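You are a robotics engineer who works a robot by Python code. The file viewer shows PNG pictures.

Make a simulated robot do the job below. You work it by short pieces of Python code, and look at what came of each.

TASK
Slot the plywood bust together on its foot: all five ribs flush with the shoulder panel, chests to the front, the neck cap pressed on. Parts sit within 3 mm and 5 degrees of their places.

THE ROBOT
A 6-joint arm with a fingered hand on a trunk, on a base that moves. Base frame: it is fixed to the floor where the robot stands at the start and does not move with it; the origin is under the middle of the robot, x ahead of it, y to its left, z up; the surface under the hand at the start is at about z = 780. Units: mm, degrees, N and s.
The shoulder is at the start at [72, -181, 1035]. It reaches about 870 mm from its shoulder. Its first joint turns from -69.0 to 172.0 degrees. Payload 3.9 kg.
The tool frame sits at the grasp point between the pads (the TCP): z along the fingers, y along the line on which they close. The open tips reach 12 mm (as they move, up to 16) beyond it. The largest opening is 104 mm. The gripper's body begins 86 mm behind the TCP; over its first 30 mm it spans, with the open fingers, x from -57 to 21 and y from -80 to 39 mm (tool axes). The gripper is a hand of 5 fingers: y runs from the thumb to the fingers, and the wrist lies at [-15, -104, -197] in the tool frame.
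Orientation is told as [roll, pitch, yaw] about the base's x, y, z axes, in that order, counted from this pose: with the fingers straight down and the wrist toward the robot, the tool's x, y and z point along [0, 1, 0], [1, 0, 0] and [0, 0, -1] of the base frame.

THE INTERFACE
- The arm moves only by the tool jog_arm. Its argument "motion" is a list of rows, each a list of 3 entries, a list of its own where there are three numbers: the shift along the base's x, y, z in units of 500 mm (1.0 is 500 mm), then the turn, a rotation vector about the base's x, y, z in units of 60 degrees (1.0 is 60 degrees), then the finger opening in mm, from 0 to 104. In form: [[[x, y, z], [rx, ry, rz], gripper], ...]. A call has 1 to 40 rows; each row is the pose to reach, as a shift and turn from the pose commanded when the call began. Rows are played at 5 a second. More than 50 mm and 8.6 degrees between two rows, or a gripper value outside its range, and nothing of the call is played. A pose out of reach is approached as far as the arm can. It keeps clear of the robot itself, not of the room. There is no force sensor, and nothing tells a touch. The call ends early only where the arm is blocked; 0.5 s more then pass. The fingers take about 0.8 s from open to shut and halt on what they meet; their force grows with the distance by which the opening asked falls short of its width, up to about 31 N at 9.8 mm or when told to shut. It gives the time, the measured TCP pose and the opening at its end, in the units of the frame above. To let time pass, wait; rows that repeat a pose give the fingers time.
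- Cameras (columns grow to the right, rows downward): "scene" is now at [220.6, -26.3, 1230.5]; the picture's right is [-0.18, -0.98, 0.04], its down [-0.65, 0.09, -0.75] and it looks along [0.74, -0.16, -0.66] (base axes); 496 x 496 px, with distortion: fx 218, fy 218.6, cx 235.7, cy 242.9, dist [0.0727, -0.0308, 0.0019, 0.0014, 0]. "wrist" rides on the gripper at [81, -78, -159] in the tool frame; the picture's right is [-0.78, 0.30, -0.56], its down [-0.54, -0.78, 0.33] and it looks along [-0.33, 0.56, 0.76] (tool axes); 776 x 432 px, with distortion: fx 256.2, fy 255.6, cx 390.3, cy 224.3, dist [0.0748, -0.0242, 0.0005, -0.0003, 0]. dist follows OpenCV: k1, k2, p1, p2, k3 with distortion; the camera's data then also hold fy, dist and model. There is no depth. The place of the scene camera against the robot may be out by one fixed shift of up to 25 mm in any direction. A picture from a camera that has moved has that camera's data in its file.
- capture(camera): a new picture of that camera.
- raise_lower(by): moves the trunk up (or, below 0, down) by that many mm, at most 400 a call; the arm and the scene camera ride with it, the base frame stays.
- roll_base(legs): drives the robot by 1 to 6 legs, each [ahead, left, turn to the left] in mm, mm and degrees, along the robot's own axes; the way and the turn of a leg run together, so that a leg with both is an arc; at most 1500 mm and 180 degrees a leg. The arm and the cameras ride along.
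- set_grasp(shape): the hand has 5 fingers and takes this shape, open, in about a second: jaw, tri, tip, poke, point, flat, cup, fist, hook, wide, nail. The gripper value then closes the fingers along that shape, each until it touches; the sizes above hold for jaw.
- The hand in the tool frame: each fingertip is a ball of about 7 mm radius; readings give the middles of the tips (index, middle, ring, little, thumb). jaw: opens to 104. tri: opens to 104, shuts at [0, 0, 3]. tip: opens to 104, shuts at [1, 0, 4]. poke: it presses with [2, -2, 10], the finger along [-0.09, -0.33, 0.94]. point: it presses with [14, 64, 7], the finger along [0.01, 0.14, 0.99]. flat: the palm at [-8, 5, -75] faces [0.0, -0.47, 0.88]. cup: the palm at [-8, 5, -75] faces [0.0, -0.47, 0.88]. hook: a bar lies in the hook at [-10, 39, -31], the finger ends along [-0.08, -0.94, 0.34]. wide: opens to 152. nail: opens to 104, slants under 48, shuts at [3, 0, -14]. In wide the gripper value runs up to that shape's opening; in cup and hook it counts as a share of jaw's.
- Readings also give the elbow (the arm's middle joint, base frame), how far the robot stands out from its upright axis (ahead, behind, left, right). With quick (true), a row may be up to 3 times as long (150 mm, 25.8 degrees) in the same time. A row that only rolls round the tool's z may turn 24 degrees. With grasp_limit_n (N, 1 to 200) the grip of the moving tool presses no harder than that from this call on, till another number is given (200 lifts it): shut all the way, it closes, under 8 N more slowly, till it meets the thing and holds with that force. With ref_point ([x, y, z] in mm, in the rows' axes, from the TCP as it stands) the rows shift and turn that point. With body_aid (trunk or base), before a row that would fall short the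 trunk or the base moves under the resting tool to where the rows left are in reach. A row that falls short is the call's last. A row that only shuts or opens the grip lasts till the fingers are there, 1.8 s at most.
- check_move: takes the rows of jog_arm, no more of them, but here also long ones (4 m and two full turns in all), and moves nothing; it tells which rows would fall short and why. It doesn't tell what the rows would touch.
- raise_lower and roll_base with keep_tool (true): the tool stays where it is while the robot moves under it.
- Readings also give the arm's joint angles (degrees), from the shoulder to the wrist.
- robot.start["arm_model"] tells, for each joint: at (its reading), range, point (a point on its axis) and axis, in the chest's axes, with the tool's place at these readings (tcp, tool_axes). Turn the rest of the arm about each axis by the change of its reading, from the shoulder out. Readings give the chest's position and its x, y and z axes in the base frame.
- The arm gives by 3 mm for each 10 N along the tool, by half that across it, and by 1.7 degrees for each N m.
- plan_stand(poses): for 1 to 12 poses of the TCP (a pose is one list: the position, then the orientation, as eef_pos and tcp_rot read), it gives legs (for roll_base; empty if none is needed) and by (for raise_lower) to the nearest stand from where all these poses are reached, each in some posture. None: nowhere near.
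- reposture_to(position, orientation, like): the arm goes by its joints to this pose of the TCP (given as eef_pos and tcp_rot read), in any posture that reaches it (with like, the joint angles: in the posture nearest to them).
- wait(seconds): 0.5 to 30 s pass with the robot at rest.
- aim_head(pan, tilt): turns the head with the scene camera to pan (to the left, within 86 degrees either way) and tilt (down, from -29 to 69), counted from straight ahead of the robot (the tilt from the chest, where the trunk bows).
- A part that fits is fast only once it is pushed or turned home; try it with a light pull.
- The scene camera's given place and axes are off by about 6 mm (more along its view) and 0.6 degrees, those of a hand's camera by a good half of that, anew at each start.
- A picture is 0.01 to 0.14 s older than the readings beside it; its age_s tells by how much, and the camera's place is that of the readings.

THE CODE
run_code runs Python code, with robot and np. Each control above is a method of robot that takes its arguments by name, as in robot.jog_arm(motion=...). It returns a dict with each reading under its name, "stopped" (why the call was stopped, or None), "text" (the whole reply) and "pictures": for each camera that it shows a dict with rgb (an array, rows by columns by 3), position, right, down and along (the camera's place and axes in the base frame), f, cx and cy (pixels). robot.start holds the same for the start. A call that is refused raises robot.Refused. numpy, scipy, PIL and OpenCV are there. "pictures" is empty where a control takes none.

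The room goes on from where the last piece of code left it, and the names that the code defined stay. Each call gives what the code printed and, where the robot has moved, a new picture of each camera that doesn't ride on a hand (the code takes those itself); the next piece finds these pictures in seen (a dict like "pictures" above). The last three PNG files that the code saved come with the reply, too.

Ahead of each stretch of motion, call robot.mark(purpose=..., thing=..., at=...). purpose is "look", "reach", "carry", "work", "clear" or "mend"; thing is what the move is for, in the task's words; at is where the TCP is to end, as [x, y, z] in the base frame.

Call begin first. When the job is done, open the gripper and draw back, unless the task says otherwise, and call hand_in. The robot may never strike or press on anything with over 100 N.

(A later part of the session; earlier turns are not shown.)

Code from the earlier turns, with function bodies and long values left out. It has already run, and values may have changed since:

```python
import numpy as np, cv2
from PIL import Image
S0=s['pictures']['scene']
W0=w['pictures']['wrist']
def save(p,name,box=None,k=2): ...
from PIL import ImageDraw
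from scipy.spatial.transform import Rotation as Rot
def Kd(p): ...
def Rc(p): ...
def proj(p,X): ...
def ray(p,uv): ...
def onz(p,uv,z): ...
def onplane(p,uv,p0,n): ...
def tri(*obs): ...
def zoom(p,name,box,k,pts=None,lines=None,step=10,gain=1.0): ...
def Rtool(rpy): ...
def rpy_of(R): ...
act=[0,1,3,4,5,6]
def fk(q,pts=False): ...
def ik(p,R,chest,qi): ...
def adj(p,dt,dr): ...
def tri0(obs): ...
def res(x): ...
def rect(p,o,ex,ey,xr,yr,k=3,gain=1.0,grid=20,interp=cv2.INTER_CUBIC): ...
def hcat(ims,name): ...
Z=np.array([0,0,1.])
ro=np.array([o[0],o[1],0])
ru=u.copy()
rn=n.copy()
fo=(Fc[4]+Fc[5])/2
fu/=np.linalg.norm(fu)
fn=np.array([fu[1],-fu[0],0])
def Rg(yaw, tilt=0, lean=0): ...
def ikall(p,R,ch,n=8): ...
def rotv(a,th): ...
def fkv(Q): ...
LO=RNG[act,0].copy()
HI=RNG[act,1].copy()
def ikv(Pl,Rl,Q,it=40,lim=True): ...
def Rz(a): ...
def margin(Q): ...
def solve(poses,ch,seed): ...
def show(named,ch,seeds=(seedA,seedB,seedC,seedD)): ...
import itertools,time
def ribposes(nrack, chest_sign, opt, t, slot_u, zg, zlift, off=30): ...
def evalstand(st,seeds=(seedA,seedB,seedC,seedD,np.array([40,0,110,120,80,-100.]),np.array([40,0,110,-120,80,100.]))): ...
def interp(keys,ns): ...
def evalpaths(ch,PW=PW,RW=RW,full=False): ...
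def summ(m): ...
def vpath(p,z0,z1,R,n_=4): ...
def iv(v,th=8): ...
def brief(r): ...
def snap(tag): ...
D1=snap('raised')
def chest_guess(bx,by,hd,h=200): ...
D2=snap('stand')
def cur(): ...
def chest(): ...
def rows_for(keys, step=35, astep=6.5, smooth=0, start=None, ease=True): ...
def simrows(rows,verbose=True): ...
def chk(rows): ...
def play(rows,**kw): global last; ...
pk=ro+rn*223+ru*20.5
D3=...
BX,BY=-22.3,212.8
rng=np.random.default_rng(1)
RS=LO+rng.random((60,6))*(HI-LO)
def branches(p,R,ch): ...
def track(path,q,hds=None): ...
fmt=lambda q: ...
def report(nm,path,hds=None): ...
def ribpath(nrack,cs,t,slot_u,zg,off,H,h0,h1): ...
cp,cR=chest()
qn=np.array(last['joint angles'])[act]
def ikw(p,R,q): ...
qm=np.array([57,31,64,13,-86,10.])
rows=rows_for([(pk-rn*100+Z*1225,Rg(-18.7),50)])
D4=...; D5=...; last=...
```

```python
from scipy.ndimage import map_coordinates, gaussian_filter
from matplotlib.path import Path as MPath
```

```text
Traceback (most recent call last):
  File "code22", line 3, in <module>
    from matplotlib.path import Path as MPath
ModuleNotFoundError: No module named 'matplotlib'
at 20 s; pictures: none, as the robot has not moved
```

```python
from scipy.ndimage import map_coordinates, gaussian_filter
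PAR={}; PRI={}
def defp(k,v,s):
    PAR[k]=np.array(v,float).ravel().copy(); PRI[k]=(PAR[k].copy(),np.broadcast_to(np.array(s,float),PAR[k].shape).copy())
defp('mW',np.zeros(6),[3,3,3,.4,.4,.4]); defp('mS',np.zeros(6),[4,4,7,.6,.6,.6]); defp('shS',[12,11,-8],15)
defp('odo0',np.zeros(3),[3,3,.3])
defp('foot',[fo[0],fo[1],-5.75,817],[5,5,1,5]); defp('footd',[110,80,41,3.5],[3,3,2,1])
rc=ro+rn*124
defp('rack',[rc[0],rc[1],-18.7,787],[5,5,1,4]); defp('rackd',[118,125],[3,5])
defp('th',[6.0],.5)
# panel half outline, z counted from its bottom edge
defp('pan',[99,0, 99,25, 89,80, 88.5,100, 95,160, 106,203, 97,217.5, 21,245, 21,280],2.5)
defp('pslot',[36,3.5,5,7, 80,131,150],[1,.5,1,3,5,10,20])
defp('tab',[40,30,3],[1,6,3])
defp('mid',[12,0, 45,-27, 74,-58, 76,-77, 58,-112, 50,-147, 54,-195, 56,-240,  -56,-240,-52,-200,-37,-147,-38,-120,-45,-66,-38,-30,-12,0],2.5)
defp('out',[12,0, 32,-14, 43,-29, 55,-45, 55,-62, 42,-100, 36,-135, 42,-227,  -42,-227,-38,-187,-27,-135,-29,-100,-32,-50,-28,-18,-12,0],3)
defp('ctr',[21,0, 21,-37, 83,-99, 85,-117, 65,-152, 55,-187, 60,-235, 62,-280,  -62,-280,-58,-240,-42,-187,-43,-160,-50,-105,-42,-66,-21,-37,-21,0],3)
defp('rslot',[3.5,5,8, 108,146,130],[.5,1,4,4,10,20])
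def panel_poly(P):
    h=P['pan'].reshape(-1,2).copy(); h[0,1]=0; pitch,w,wf,lf,zo,zm,zc=P['pslot']; tw,tl,tc=P['tab']
    sh=lambda x: h[6,1]+(h[7,1]-h[6,1])*(x-h[6,0])/(h[7,0]-h[6,0])
    R_=[(tw-tc,-tl),(tw,-tl+2*tc),(tw,0)]+[tuple(v) for v in h[:7]]
    for c,zb in ((2*pitch,zo),(pitch,zm)):
        R_+=[(c+wf,sh(c+wf)),(c+w,sh(c)-lf),(c+w,zb),(c-w,zb),(c-w,sh(c)-lf),(c-wf,sh(c-wf))]
    R_+=[tuple(h[7]),tuple(h[8]),(wf,h[8,1]),(w,h[8,1]-lf),(w,zc)]
    R_=np.array(R_); return np.vstack([R_,R_[::-1]*[-1,1]])
def rib_poly(P,kind):
    v=P[kind].reshape(-1,2).copy(); v[0,1]=v[-1,1]=0; v[8,1]=v[7,1]; w,wf,lf=P['rslot'][:3]; zs=-P['rslot'][3+['mid','out','ctr'].index(kind)]; zb=v[7,1]
    s=np.array([(wf,zb),(w,zb+lf),(w,zs),(-w,zs),(-w,zb+lf),(-wf,zb)])
    return np.vstack([v[:8],s,v[8:]])[::-1]
def frame6(x):
    # x,y,z,yaw of the plate normal, lean about local a, roll in plane ; columns a (left), b (up), c (normal)
    M=Rz(x[3])@np.array([[0,0,1],[1,0,0],[0,1,0.]])@Rot.from_euler('xz',[x[4],x[5]],degrees=True).as_matrix()
    return np.array(x[:3]),M
KIND={'P':'panel','R1':'mid','R2':'out','R3':'ctr','R4':'out','R5':'mid'}
for nm,d,zt,yw in (('P',223,835,-18.7),('R1',23.5,1026.5,161.3),('R2',63,1014,-18.7),('R3',103,1066.5,161.3),('R4',143,1014,-18.7),('R5',183,1026.5,161.3)):
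    c=ro+rn*d-ru*.7; defp(nm+'@rack',[c[0],c[1],zt,yw,0,0],[4,4,4,1,1,.4])
def prism(P,key):
    if key in('foot','rack'):
        x=P[key]; a,b=P[key+'d'][:2]; t=(34 if key=='foot' else 7)
        M=Rz(x[2])@np.array([[0,1,0],[-1,0,0],[0,0,1.]])
        return np.array([(-a,-b),(a,-b),(a,b),(-a,b)]),np.array([x[0],x[1],x[3]-t/2]),M,t
    k=KIND[key.split('@')[0]]; o_,M=frame6(P[key])
    return (panel_poly(P) if k=='panel' else rib_poly(P,k)),o_,M,P['th'][0]
def segs(P,key):
    poly,o_,M,t=prism(P,key); n_=len(poly)
    A=np.c_[poly,np.full(n_,t/2)]@M.T+o_; B=np.c_[poly,np.full(n_,-t/2)]@M.T+o_
    S=np.concatenate([np.stack([A,np.roll(A,-1,0)],1),np.stack([B,np.roll(B,-1,0)],1)])
    if key=='foot':
        a,b=P['footd'][2:4]; q=np.c_[[(-a,-b),(a,-b),(a,b),(-a,b)],np.full(4,t/2)]@M.T+o_
        S=np.concatenate([S,np.stack([q,np.roll(q,-1,0)],1)])
    return S
def inpoly(pts,poly):
    x,y=pts[:,0:1],pts[:,1:2]; a=poly; b=np.roll(poly,-1,0)
    with np.errstate(all='ignore'):
        c=((a[:,1]>y)!=(b[:,1]>y))&(x<(b[:,0]-a[:,0])*(y-a[:,1])/(b[:,1]-a[:,1])+a[:,0])
    return c.sum(1)%2==1
def occluded(X,cam,prs,eps=1.0):
    occ=np.zeros(len(X),bool); D=X-cam; Ln=np.linalg.norm(D,axis=1)
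    for poly,o_,M,t in prs:
        c=(cam-o_)@M; d=D@M
        for f in np.linspace(-.5,.5,5):
            with np.errstate(all='ignore'): s=(f*t-c[2])/d[:,2]
            ok=(s>0)&(s<1-eps/Ln)&~occ
            if ok.any(): occ[np.where(ok)[0][inpoly(c[:2]+d[ok,:2]*s[ok,None],poly)]]=True
    return occ
VIEWS={}
def addview(name,p,cam,objs,r,mask=None,odo=None,sig=(.5,.12)):
    VIEWS[name]=dict(p=p,cam=cam,objs=objs,hd=r['robot x, y, heading'][2],mask=mask,odo=odo,r=r)
    defp('v_'+name,np.zeros(6),[sig[0]]*3+[sig[1]]*3)
def camof(P,name):
    V=VIEWS[name]; p=V['p']; R=Rc(p); m=P['mW' if V['cam']=='W' else 'mS']+P['v_'+name]
    pos=np.array(p['position'])+R.T@m[:3]; R=Rot.from_rotvec(np.radians(m[3:])).as_matrix()@R
    if V['cam']=='S': pos=pos+Rz(V['hd'])@P['shS']
    if V['odo']:
        x=P[V['odo']]; c=np.array([550,-80,0.]); M=Rz(x[2]); pos=M@(pos-c)+c+[x[0],x[1],0]; R=R@M.T
    q=dict(p); q.update(position=pos,right=R[0],down=R[1],along=R[2]); return q
def samples(P,name,keys=None,minw=2.6,dens=3.0):
    V=VIEWS[name]; c=camof(P,name); cam=c['position']; prs=[prism(P,k) for k in V['objs']]; out=[]; H,W=c['rgb'].shape[:2]
    for key,(poly,o_,M,t) in zip(V['objs'],prs):
        if keys and key not in keys: continue
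        S=segs(P,key); n_=len(poly); cl=(cam-o_)@M; fs=1 if cl[2]>0 else -1
        for i,(a,b) in enumerate(S):
            if min((a-cam)@c['along'],(b-cam)@c['along'])<30: continue
            uv=proj(c,[a,b]); L=np.linalg.norm(uv[1]-uv[0])
            if L<3.5 or L>2000: continue
            m=max(int((L-3)/dens),1); s=(1.5+(L-3)*(np.arange(m)+.5)/m)/L; X=a+(b-a)*s[:,None]
            u=proj(c,X); tg=proj(c,X+(b-a)*1e-3)-u; tg/=np.linalg.norm(tg,axis=1)[:,None]; nr=np.c_[tg[:,1],-tg[:,0]]
            ok=(u[:,0]>4)&(u[:,0]<W-5)&(u[:,1]>4)&(u[:,1]<H-5)&(((X-cam)@c['along'])/np.linalg.norm(X-cam,axis=1)>.45)
            inw=np.zeros(3)
            if i<2*n_:
                j=i%n_; side=1 if i<n_ else -1; e=poly[(j+1)%n_]-poly[j]; mo=np.array([e[1],-e[0]])/np.linalg.norm(e)
                sv=(cl[:2]-poly[j])@mo>0; fv=(side==fs) and abs(cl[2])>t/2
                if not(sv or fv): continue
                if key in('foot','rack') and side==-1: continue
                wd=np.abs(((proj(c,X-side*t*M[:,2])-u)*nr).sum(1))
                if sv: ok&=(wd>minw)|((wd<.5)&fv)
                if key=='rack' and sv: continue
                inw=M@np.r_[mo,0]*.3+M[:,2]*side*.3
            else: inw=M[:,2]*.3
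            if not ok.any(): continue
            oth=[p_ for k_,p_ in zip(V['objs'],prs) if k_!=key]
            ok&=~occluded(X+inw,cam,prs,.5)
            dist=np.linalg.norm(X-cam,axis=1)
            for sg in (-2.5,2.5):
                ok&=~occluded(cam+ray(c,u+sg*nr).reshape(-1,3)*dist[:,None],cam,oth,12)
            if V['mask'] is not None: ok&=~V['mask'][np.clip(u[:,1].round().astype(int),0,H-1),np.clip(u[:,0].round().astype(int),0,W-1)]
            if key.endswith('@rack'): ok&=X[:,2]>834
            for k in np.where(ok)[0]: out.append((key,i,s[k],u[k],nr[k]))
    return out
def measure(name,sm,rad=2.5,thr=7):
    V=VIEWS[name]
    if not sm: return []
    if 'img' not in V: V['img']=[gaussian_filter(np.asarray(V['p']['rgb'],float)[...,k],.5) for k in range(3)]
    U=np.array([s[3] for s in sm]); N=np.array([s[4] for s in sm]); T=np.c_[-N[:,1],N[:,0]]
    ds=np.arange(-rad-.75,rad+.76,.125)
    pts=U[:,None,None]+N[:,None,None]*ds[None,:,None,None]+T[:,None,None]*np.array([-1,0,1.])[None,None,:,None]
    I=np.stack([map_coordinates(im,[pts[...,1],pts[...,0]],order=3,mode='nearest').mean(2) for im in V['img']],-1)
    g=np.linalg.norm(I[:,8:]-I[:,:-8],axis=2); dd=ds[4:-4]; out=[]
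    for k,s in enumerate(sm):
        gg=g[k]; pk_=np.where((gg[1:-1]>=gg[:-2])&(gg[1:-1]>gg[2:])&(gg[1:-1]>max(thr,.35*gg.max())))[0]+1
        if not len(pk_): continue
        j=pk_[np.argmax(gg[pk_]*np.exp(-.5*(dd[pk_]/(rad*.7))**2))]
        out.append((s[0],s[1],s[2],U[k]+N[k]*dd[j],N[k],gg[j]))
    return out
MEAS={}
def pack(ms):
    d={}
    for key in set(m[0] for m in ms):
        mm=[m for m in ms if m[0]==key]
        d[key]=tuple(np.array([m[j] for m in mm]) for j in range(1,6))
    return d
def vres(P,name,cache):
    c=camof(P,name); r=[]
    for key,(i,s,u,nr,g) in MEAS[name].items():
        if key not in cache: cache[key]=segs(P,key)
        S=cache[key][i]; X=S[:,0]+(S[:,1]-S[:,0])*s[:,None]
        r.append(((proj(c,X)-u)*nr).sum(1))
    return np.concatenate(r) if r else np.zeros(0)
EXTRA=[]
def fit(names,free,iters=3,sig=.45,verbose=True):
    idx=np.cumsum([0]+[len(PAR[k]) for k in free]); x=np.concatenate([PAR[k] for k in free])
    mu=np.concatenate([PRI[k][0] for k in free]); sd=np.concatenate([PRI[k][1] for k in free])
    def mk(x):
        P=dict(PAR); P.update({k:x[a:b] for k,a,b in zip(free,idx[:-1],idx[1:])}); return P
    def allr(x):
        P=mk(x); cache={}; return [vres(P,nm,cache) for nm in names],np.concatenate([np.atleast_1d(f(P)) for f in EXTRA]+[np.zeros(0)])
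    for it in range(iters):
        rs,ex=allr(x); r=np.concatenate(rs); J=np.zeros((len(r),len(x))); Je=np.zeros((len(ex),len(x))); off=np.cumsum([0]+[len(a) for a in rs])
        for k,a,b in zip(free,idx[:-1],idx[1:]):
            for j in range(a,b):
                xx=x.copy(); xx[j]+=.01
                if k.startswith('v_') and not EXTRA:
                    vi=names.index(k[2:]); J[off[vi]:off[vi+1],j]=(vres(mk(xx),k[2:],{})-rs[vi])/.01
                else:
                    r2,e2=allr(xx); J[:,j]=(np.concatenate(r2)-r)/.01; Je[:,j]=(e2-ex)/.01
        dx=np.zeros(len(x))
        for k in range(8):
            rr=r+J@dx; sc=max(.35,1.5*np.median(np.abs(rr))); w=1/(1+(rr/sc)**2)/sig**2
            Hh=J.T@(J*w[:,None])+np.diag(1/sd**2)+Je.T@Je; dx=-np.linalg.solve(Hh,J.T@(w*r)+(x-mu)/sd**2+Je.T@ex)
        x=x+dx
    PAR.update({k:v.copy() for k,v in mk(x).items() if k in free}); Cv=np.linalg.inv(Hh); fit.sd={k:np.sqrt(np.diag(Cv))[a:b] for k,a,b in zip(free,idx[:-1],idx[1:])}
    fit.C=Cv; fit.idx=dict(zip(free,zip(idx[:-1],idx[1:])))
    if verbose: print({nm:(len(r_),round(float(np.median(np.abs(r_))),2)) for nm,r_ in zip(names,allr(x)[0]) if len(r_)})
def remeasure(names,rad=2.5,keys=None,**kw):
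    for nm in names: MEAS[nm]=pack(measure(nm,samples(PAR,nm,keys,**kw),rad))
def overlay(name,fn,box=None,k=3,keys=None,meas=True,gain=1.0,ret=False):
    c=camof(PAR,name); V=VIEWS[name]; H,W=c['rgb'].shape[:2]; box=box or (0,0,W,H)
    im=Image.fromarray(np.clip(np.asarray(c['rgb'],float)*gain,0,255).astype(np.uint8)).crop(box); im=im.resize((int(im.width*k),int(im.height*k)),Image.BICUBIC); d=ImageDraw.Draw(im)
    f=lambda u:((u[0]-box[0]+.5)*k,(u[1]-box[1]+.5)*k); prs=[prism(PAR,k_) for k_ in V['objs']]
    for key in (keys if keys is not None else V['objs']):
        S=segs(PAR,key); X=np.vstack([np.linspace(a,b,max(int(np.linalg.norm(b-a)/1.2),2)) for a,b in S])
        X=X[((X-c['position'])@c['along'])/np.linalg.norm(X-c['position'],axis=1)>.45]
        if not len(X): continue
        X=X[~occluded(X,c['position'],prs,1.5)]
        if len(X):
            for u in proj(c,X): d.point(f(u),fill=(0,255,255) if key in('foot','rack') or key[0]=='P' else (0,0,255))
    if meas and name in MEAS:
        for key,m in MEAS[name].items():
            for u in m[2]: x,y=f(u); d.rectangle([x-.6,y-.6,x+.6,y+.6],fill=(255,0,0))
    st=10 if k>=4 else 20
    for u in range((box[0]//st+1)*st,box[2],st): d.text((f((u,0))[0]-8,2),str(u),fill=(255,255,0))
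    for v in range((box[1]//st+1)*st,box[3],st): d.text((2,f((0,v))[1]-5),str(v),fill=(255,255,0))
    if ret: return im
    im.save(fn)
def polymask(polys,shape=(432,776)):
    m=np.zeros(shape,np.uint8)
    for p_ in polys: cv2.fillPoly(m,[np.array(p_,np.int32)],1)
    return m>0
HM_open=polymask([[(385,205),(420,185),(470,172),(776,290),(776,432),(535,432),(472,345),(410,355),(345,385),(335,360),(400,285),(420,255),(440,245),(400,235)]])
HM_50=polymask([[(375,235),(410,188),(470,172),(776,290),(776,432),(535,432),(472,335),(410,358),(352,340),(350,305),(395,300),(412,268),(380,250)]])
RACKOBJ=['foot','rack']+[k+'@rack' for k in KIND]
addview('W0',W0,'W',RACKOBJ,robot.start,HM_open,'odo0'); addview('S0',S0,'S',RACKOBJ,robot.start,None,'odo0')
addview('W1',D1['W'],'W',RACKOBJ,D1['r'],HM_open,'odo0'); addview('S1',D1['S'],'S',RACKOBJ,D1['r'],None,'odo0')
addview('W2',D2['W'],'W',RACKOBJ,D2['r'],HM_open); addview('S2',D2['S'],'S',RACKOBJ,D2['r'])
for i,D in ((3,D3),(4,D4),(5,D5)): addview('W%d'%i,D['W'],'W',RACKOBJ,D['r'],HM_50)
overlay('W4','a.png',(0,140,420,432),3.5); overlay('W0','b.png',(40,0,420,260),3.5); overlay('S2','c.png',(160,190,330,330),7)
```

```text
at 20 s; pictures: a.png, b.png, c.png
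```

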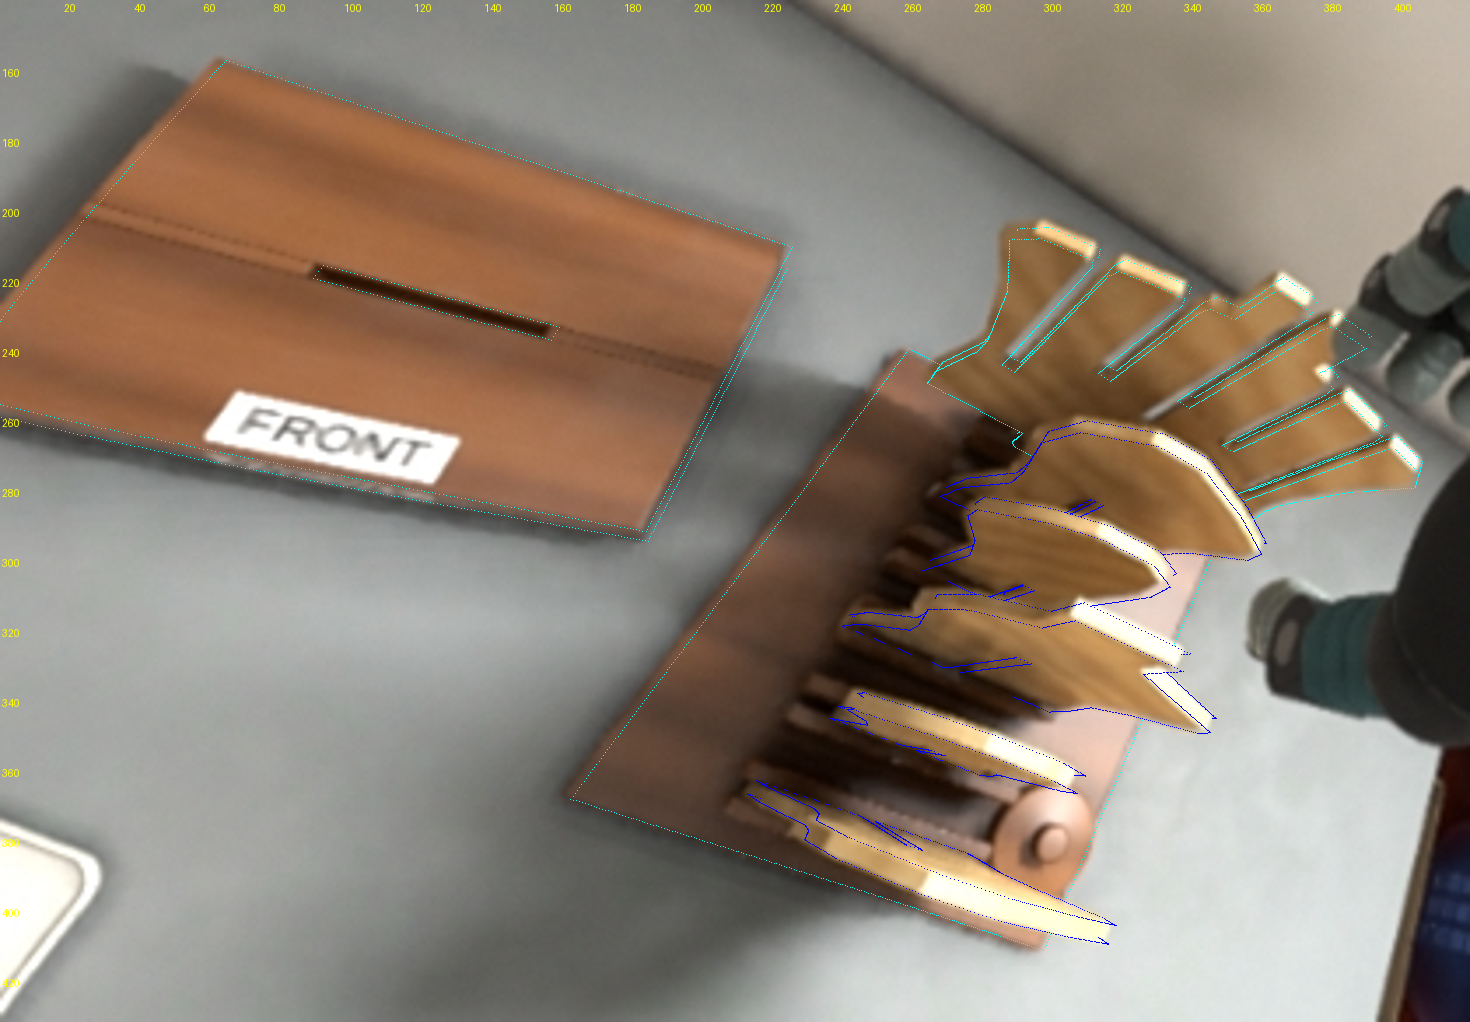

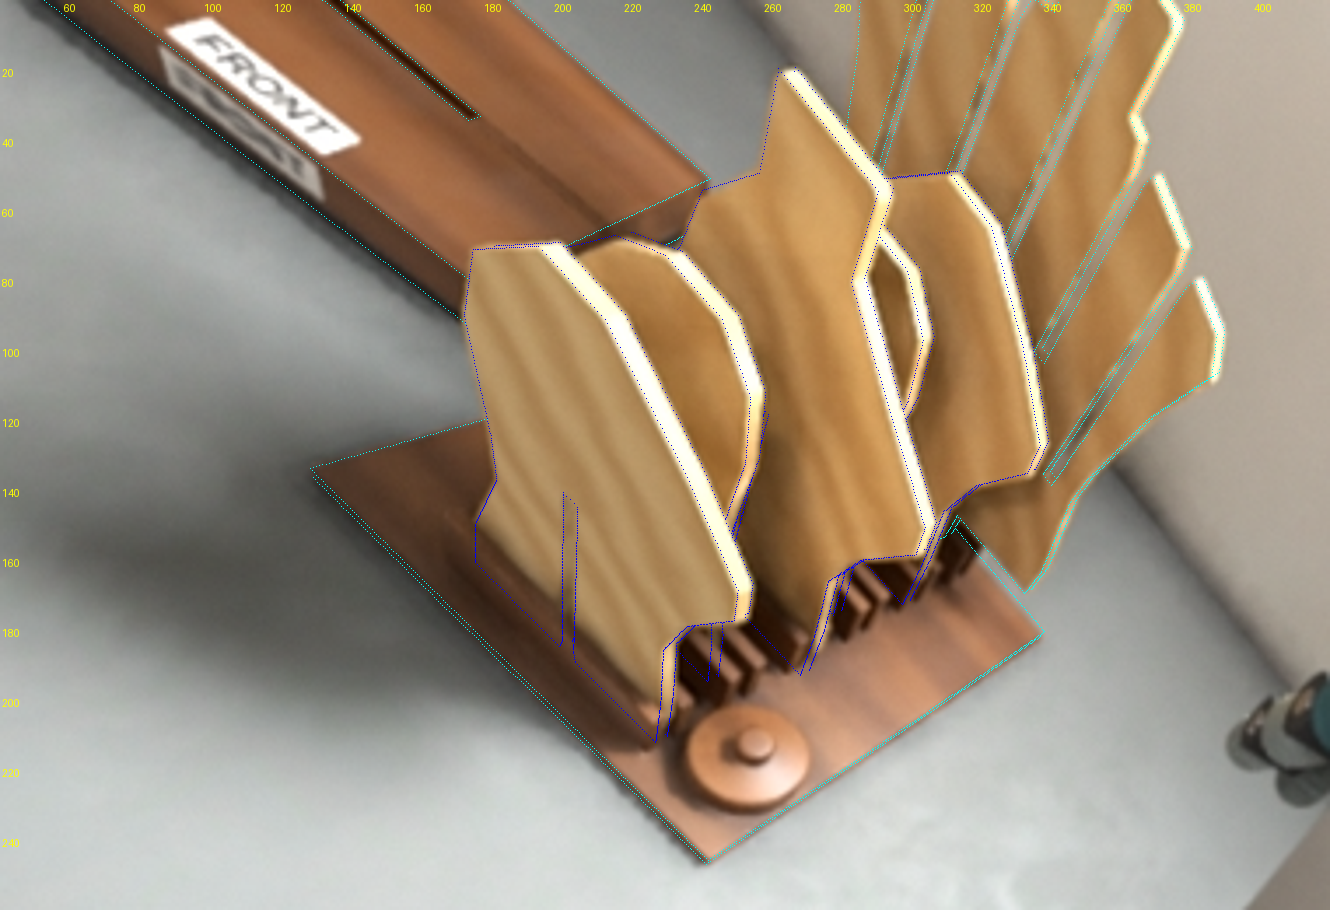

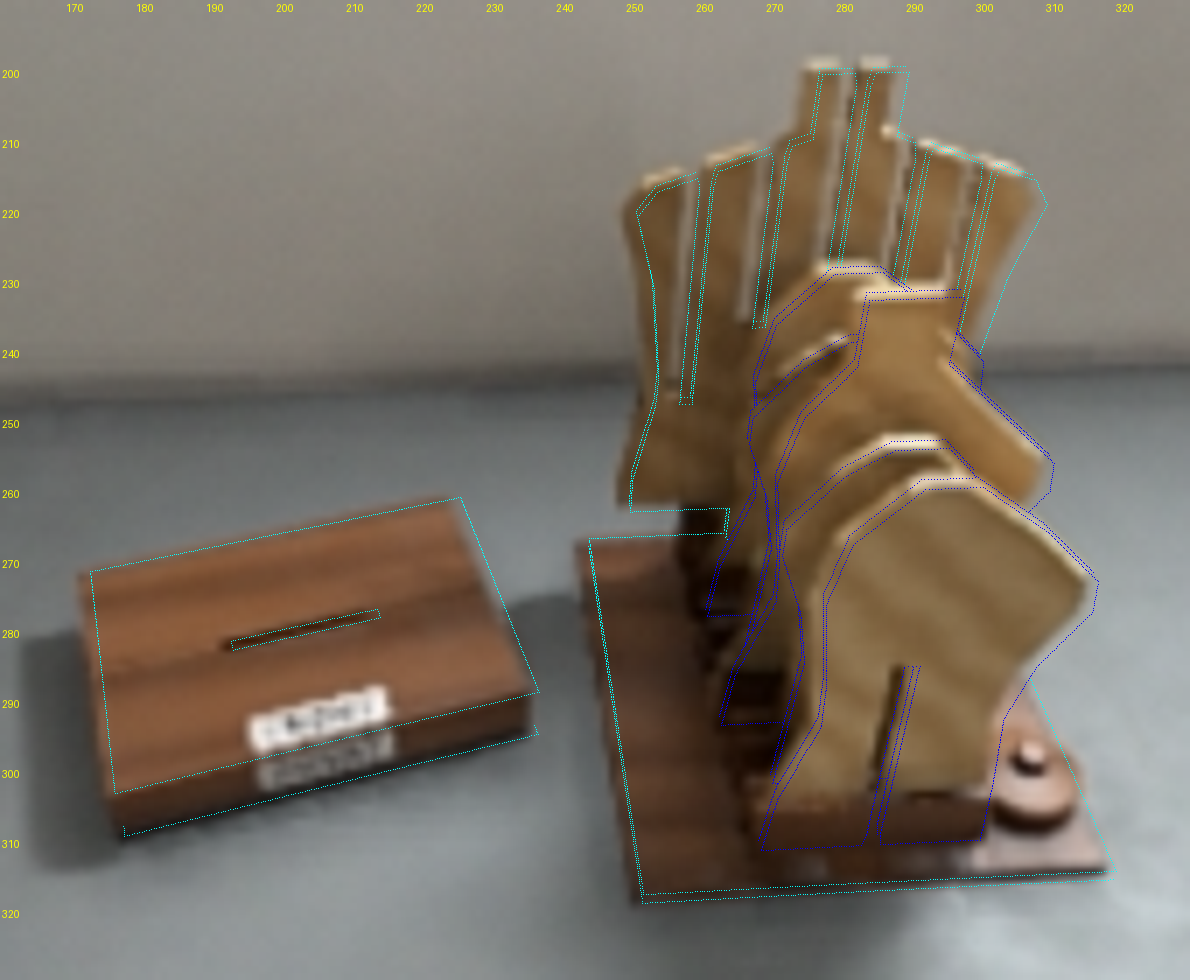

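```python
t0=time.time()
PAR['pslot'][6]=108; PRI['pslot'][0][6]=108; PAR['rslot'][5]=172; PRI['rslot'][0][5]=172
WN=['W0','W1','W2','W3','W4','W5']; SN=['S0','S1','S2']
# scene mount first
remeasure(SN,3.0,keys=['foot','rack']); fit(SN,['mS','shS'],2)
POSE=['foot','rack']+[k+'@rack' for k in KIND]; SHAPE=['footd','rackd','th','pan','pslot','mid','out','ctr','rslot']
remeasure(WN+SN,2.5); fit(WN+SN,['mW','mS','shS','odo0']+POSE+['v_'+n for n in WN+SN],1); print(time.time()-t0)
for rad in (2,1.5):
    remeasure(WN+SN,rad); fit(WN+SN,['mW','mS','shS','odo0']+POSE+SHAPE+['v_'+n for n in WN+SN],1); print(time.time()-t0)
np.set_printoptions(suppress=True,linewidth=200)
for k in ['mW','mS','shS','odo0']+POSE+SHAPE: print(k,PAR[k].round(2),fit.sd[k].round(2) if len(PAR[k])<8 else '')
for n_ in WN+SN: print(n_,PAR['v_'+n_].round(2))
overlay('W5','a.png',(0,160,420,432),3.5); overlay('W3','b.png',(200,230,420,432),6); overlay('S0','c.png',(210,110,370,345),5)
```

```text
{'S0': (144, 0.16), 'S1': (124, 0.26), 'S2': (78, 0.24)}
{'W0': (644, 0.29), 'W1': (385, 0.18), 'W2': (258, 0.23), 'W3': (612, 0.17), 'W4': (681, 0.26), 'W5': (662, 0.18), 'S0': (341, 0.23), 'S1': (266, 0.23), 'S2': (174, 0.28)}
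4.850059509277344
{'W0': (638, 0.17), 'W1': (382, 0.11), 'W2': (253, 0.17), 'W3': (622, 0.15), 'W4': (671, 0.17), 'W5': (664, 0.14), 'S0': (342, 0.14), 'S1': (265, 0.19), 'S2': (175, 0.17)}
10.42235541343689
{'W0': (673, 0.16), 'W1': (406, 0.12), 'W2': (277, 0.15), 'W3': (614, 0.14), 'W4': (689, 0.14), 'W5': (655, 0.14), 'S0': (327, 0.13), 'S1': (263, 0.16), 'S2': (161, 0.17)}
16.31844687461853
mW [-0.    1.55 -1.15 -0.14 -0.25 -0.06] [1.22 1.37 1.46 0.11 0.09 0.13]
mS [-2.66  0.49  0.87 -0.14 -0.65 -0.36] [2.97 3.08 4.38 0.12 0.15 0.13]
shS [10.28 11.56 -9.26] [4.08 3.34 4.3 ]
odo0 [-0.1   1.65  0.11] [0.92 0.97 0.09]
foot [680.63  57.17  -5.62 818.71] [1.57 1.42 0.17 1.42]
rack [ 559.07 -202.96  -18.72  786.82] [1.26 1.21 0.16 1.43]
P@rack [ 653.14 -235.64  837.22  -18.91   -0.24   -0.06] [1.25 1.23 1.41 0.16 0.1  0.08]
R1@rack [ 463.02 -171.19 1025.98  161.08    0.1     0.11] [1.2  1.23 1.33 0.17 0.09 0.22]
R2@rack [ 500.8  -184.57 1012.92  -19.15    0.08   -0.1 ] [1.2  1.33 1.33 0.2  0.13 0.33]
R3@rack [ 538.84 -196.44 1066.59  161.14    0.17   -0.06] [1.2  1.39 1.32 0.17 0.09 0.26]
R4@rack [ 576.69 -209.91 1012.81  -18.74   -0.32    0.01] [1.19 1.34 1.34 0.2  0.13 0.32]
R5@rack [ 614.59 -222.36 1025.58  161.2     0.26    0.03] [1.18 1.25 1.33 0.19 0.12 0.25]
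footd [109.65  79.91  40.52   3.39] [0.21 0.17 0.25 0.05]
rackd [118.09 124.29] [0.25 0.31]
th [6.41] [0.04]
pan [ 99.32   0.    99.96  25.12  89.39  79.94  88.33 100.19  96.8  161.19 107.1  200.01  96.98 216.69  21.77 243.51  22.02 279.63] 
pslot [ 35.91   3.71   5.47   7.51  77.81 129.23 100.87] [0.07 0.04 0.65 2.39 1.15 1.17 1.87]
mid [  11.51    0.     45.45  -27.67   74.64  -57.77   77.    -78.45   57.52 -113.21   49.67 -146.33   55.82 -194.77   56.   -240.    -56.   -240.    -52.41 -199.88  -37.62 -146.99  -39.39 -120.14
  -46.44  -66.13  -38.67  -28.9   -12.46    0.  ] 
out [  12.5     0.     32.17  -15.48   42.71  -29.05   52.37  -45.87   54.07  -62.3    42.33  -99.76   35.53 -135.49   41.08 -227.06  -42.   -227.    -38.   -187.    -27.1  -135.01  -27.95  -99.93
  -31.15  -51.75  -26.25  -17.84  -11.08    0.  ] 
ctr [  21.89    0.     21.86  -36.5    82.63  -99.73   86.82 -117.68   65.6  -153.08   55.56 -185.98   60.62 -234.93   62.   -280.    -62.   -280.    -57.49 -240.15  -41.36 -187.19  -44.48 -160.2
  -51.27 -106.5   -42.39  -68.24  -21.57  -35.92  -21.41    0.  ] 
rslot [  3.36   5.     8.   108.1  147.48 177.9 ] [0.14 1.   4.   0.92 3.55 3.71]
W0 [ 0.02  0.24 -0.21  0.02  0.    0.02]
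W1 [ 0.07 -0.34  0.2  -0.02 -0.02  0.02]
W2 [-0.09  0.14 -0.07  0.06 -0.    0.05]
W3 [-0.05 -0.06  0.14 -0.03  0.06  0.03]
W4 [ 0.19  0.4   0.27  0.02 -0.05 -0.01]
W5 [-0.13 -0.34 -0.36 -0.08 -0.01 -0.11]
S0 [-0.04  0.08 -0.09  0.   -0.02  0.01]
S1 [ 0.    0.03  0.04  0.02 -0.01  0.01]
S2 [-0.   -0.11  0.06 -0.03  0.   -0.03]
at 20 s; pictures: a.png, b.png, c.png
```

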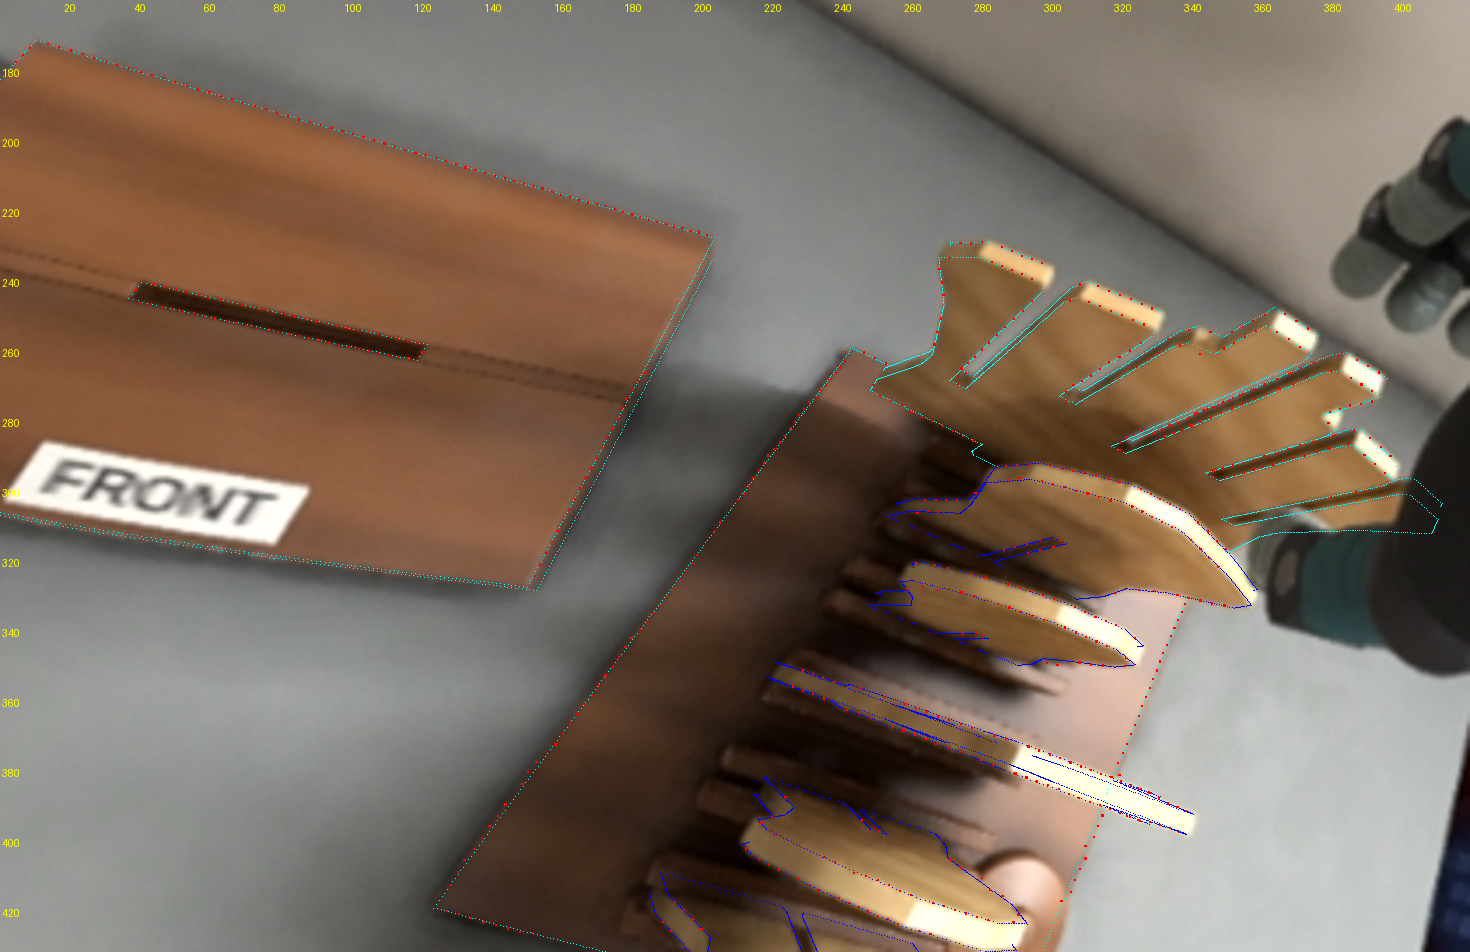

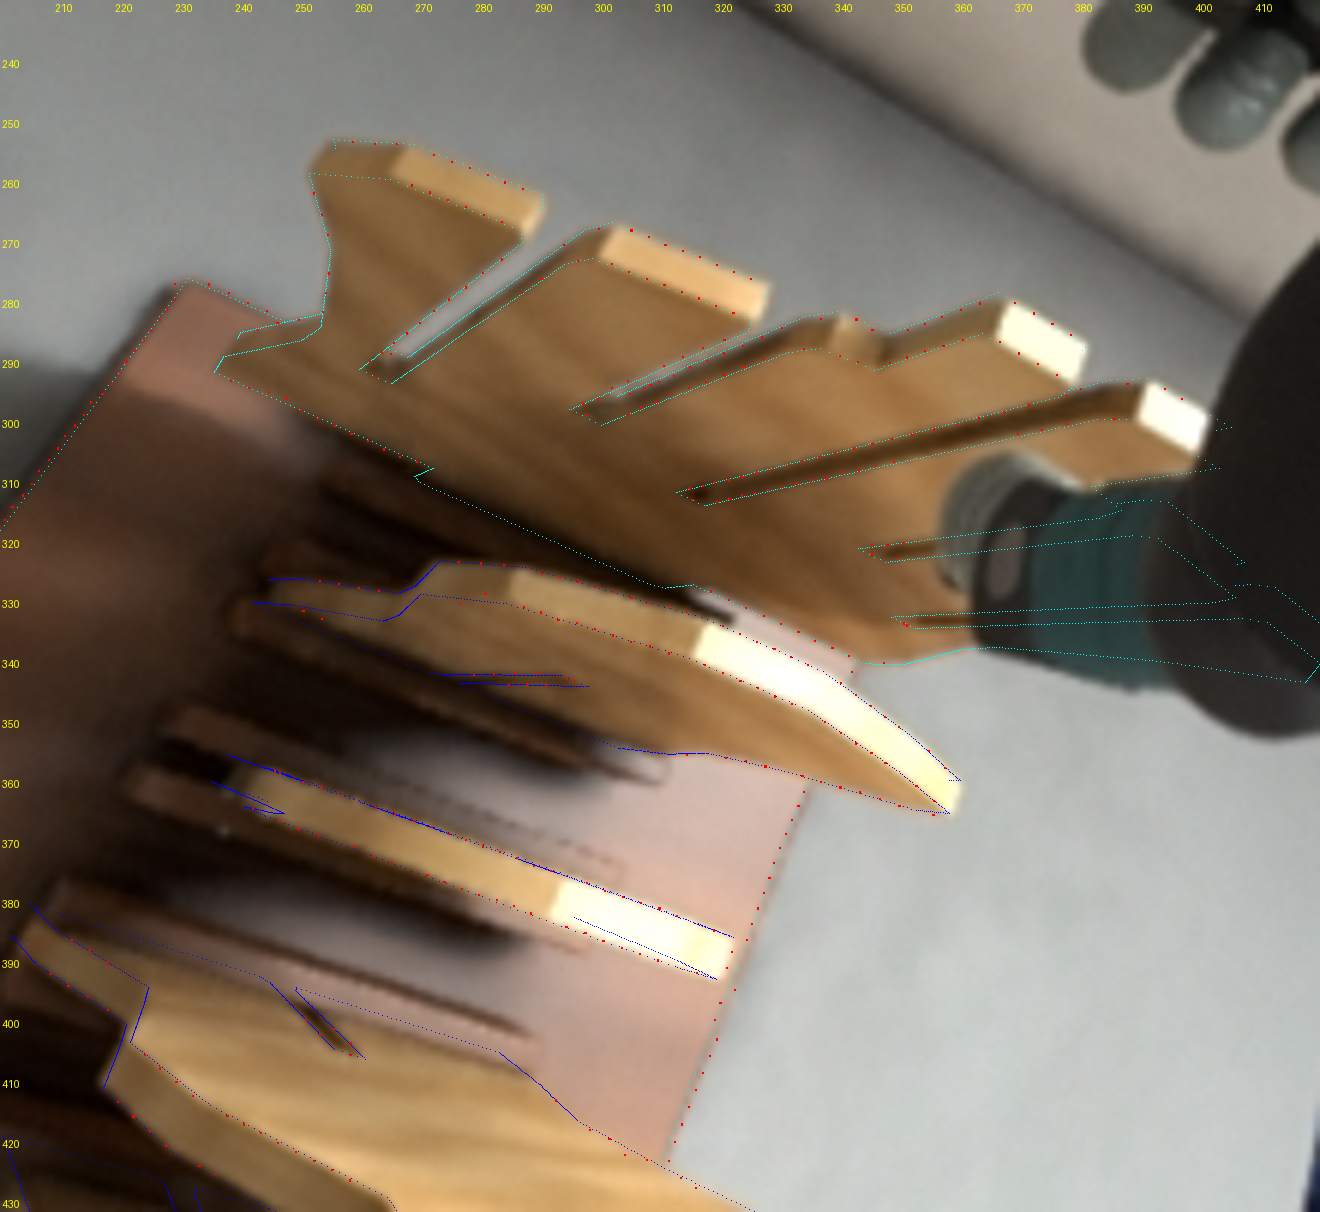

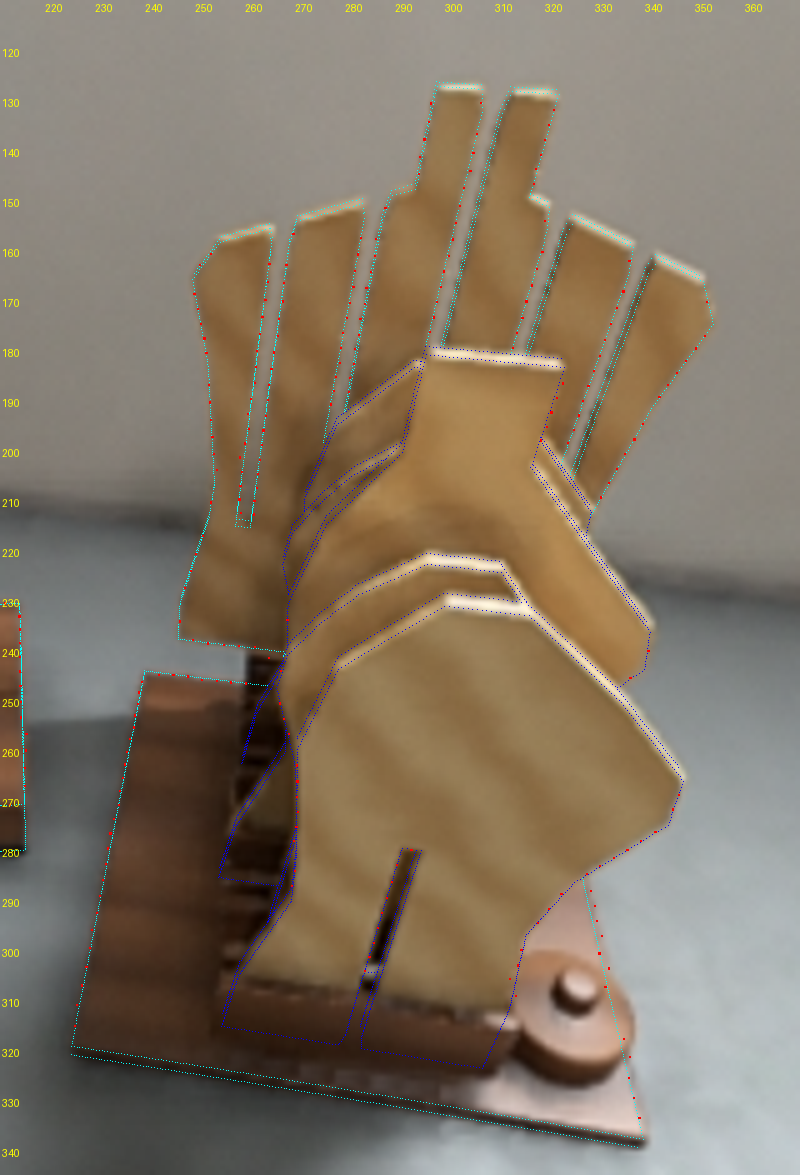

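```python
oP,MP=frame6(PAR['P@rack']); gp=oP+MP@np.array([20.5,231,0]); print(gp)
Rp=Rg(PAR['P@rack'][3])
rows=rows_for([(gp+Z*82,Rp,46),(gp,Rp,30)],step=25,smooth=.7)
rows.append([rows[-1][0],rows[-1][1],0.0])
if chk(rows):
    robot.mark(purpose='reach',thing='shoulder panel',at=list(map(float,gp)))
    play(rows); print(last['fingertips']); D6=snap('gripP')
    addview('W6',D6['W'],'W',RACKOBJ,D6['r'],None); overlay('W6','a.png',(150,150,500,432),4)
```

```text
[ 658.93058054 -215.68538955 1068.19442831]
rows 9 min margin 12.8 max dq 5.0 err 0.0 end [ 57.  33.  65.  14. -86.  11.]
every row is in reach
{'stopped': None, 'time': 23.6, 'eef_pos': [657.6, -217.4, 1070.2], 'tcp_rot': [-0.2, 0.1, -19.1], 'finger_gap': 1.0, 'joint angles': [56.6, 32.9, 0.0, 66.4, 13.6, -87.5, 11.1], 'robot x, y, heading': [-22.3, 212.8, 9.6], 'chest position': [-42.0, 206.8, 1252.5], 'head pan, tilt': [-33.0, 36.0], 'trunk travel left (down, up)': [-355.0, 103.0]}
[[5.9, 5.1, 3.8], [-10.9, 4.5, 3.9], [-28.1, 5.2, 0.8], [-42.2, 4.0, -12.7], [0.1, -11.3, 2.5]]
at 24 s; pictures: scene, a.png
```

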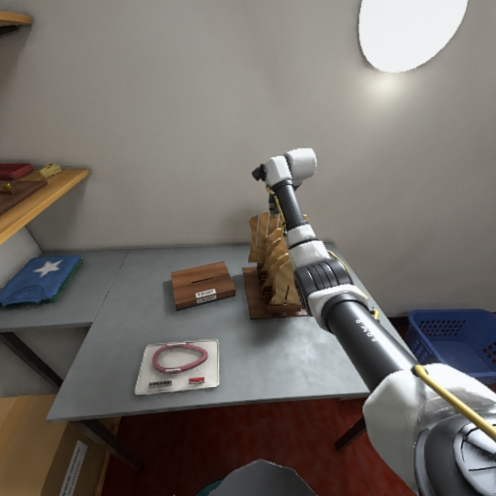

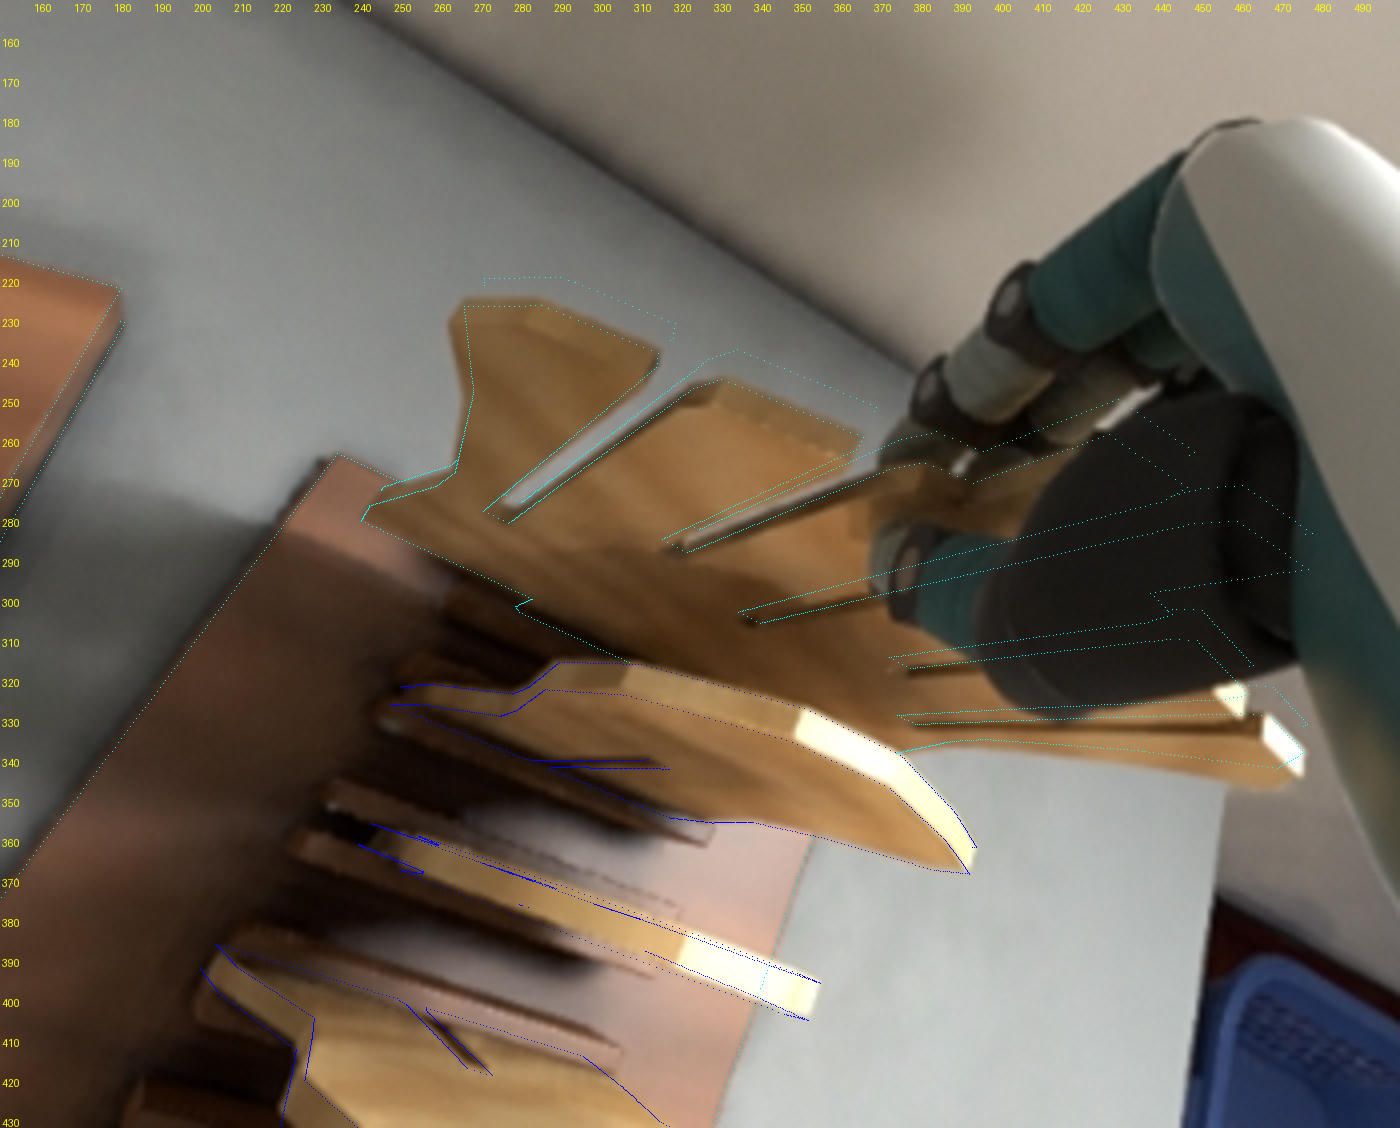

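```python
p,R=cur()
rows=rows_for([(p+Z*75,R,0)],step=18)
robot.mark(purpose='carry',thing='shoulder panel',at=list(map(float,fo+fu*20.5+Z*1050)))
play(rows); print(last['fingertips']); D7=snap('liftP')
save(D7['W'],'a.png',(150,150,500,432),4); save(D7['S'],'b.png',(160,150,340,330),6)
```

```text
{'stopped': None, 'time': 26.3, 'eef_pos': [658.7, -217.1, 1143.0], 'tcp_rot': [-0.1, 0.1, -19.1], 'finger_gap': 0.0, 'joint angles': [67.5, 31.7, 0.0, 62.7, 10.0, -93.8, 7.7], 'robot x, y, heading': [-22.3, 212.8, 9.6], 'chest position': [-41.6, 206.7, 1252.5], 'head pan, tilt': [-33.0, 36.0], 'trunk travel left (down, up)': [-355.0, 103.0]}
[[5.1, 6.5, 4.7], [-9.7, 5.5, 3.7], [-27.3, 1.9, -0.6], [-42.1, 1.1, -13.9], [2.0, -7.4, 1.9]]
at 26 s; pictures: scene, a.png, b.png
```

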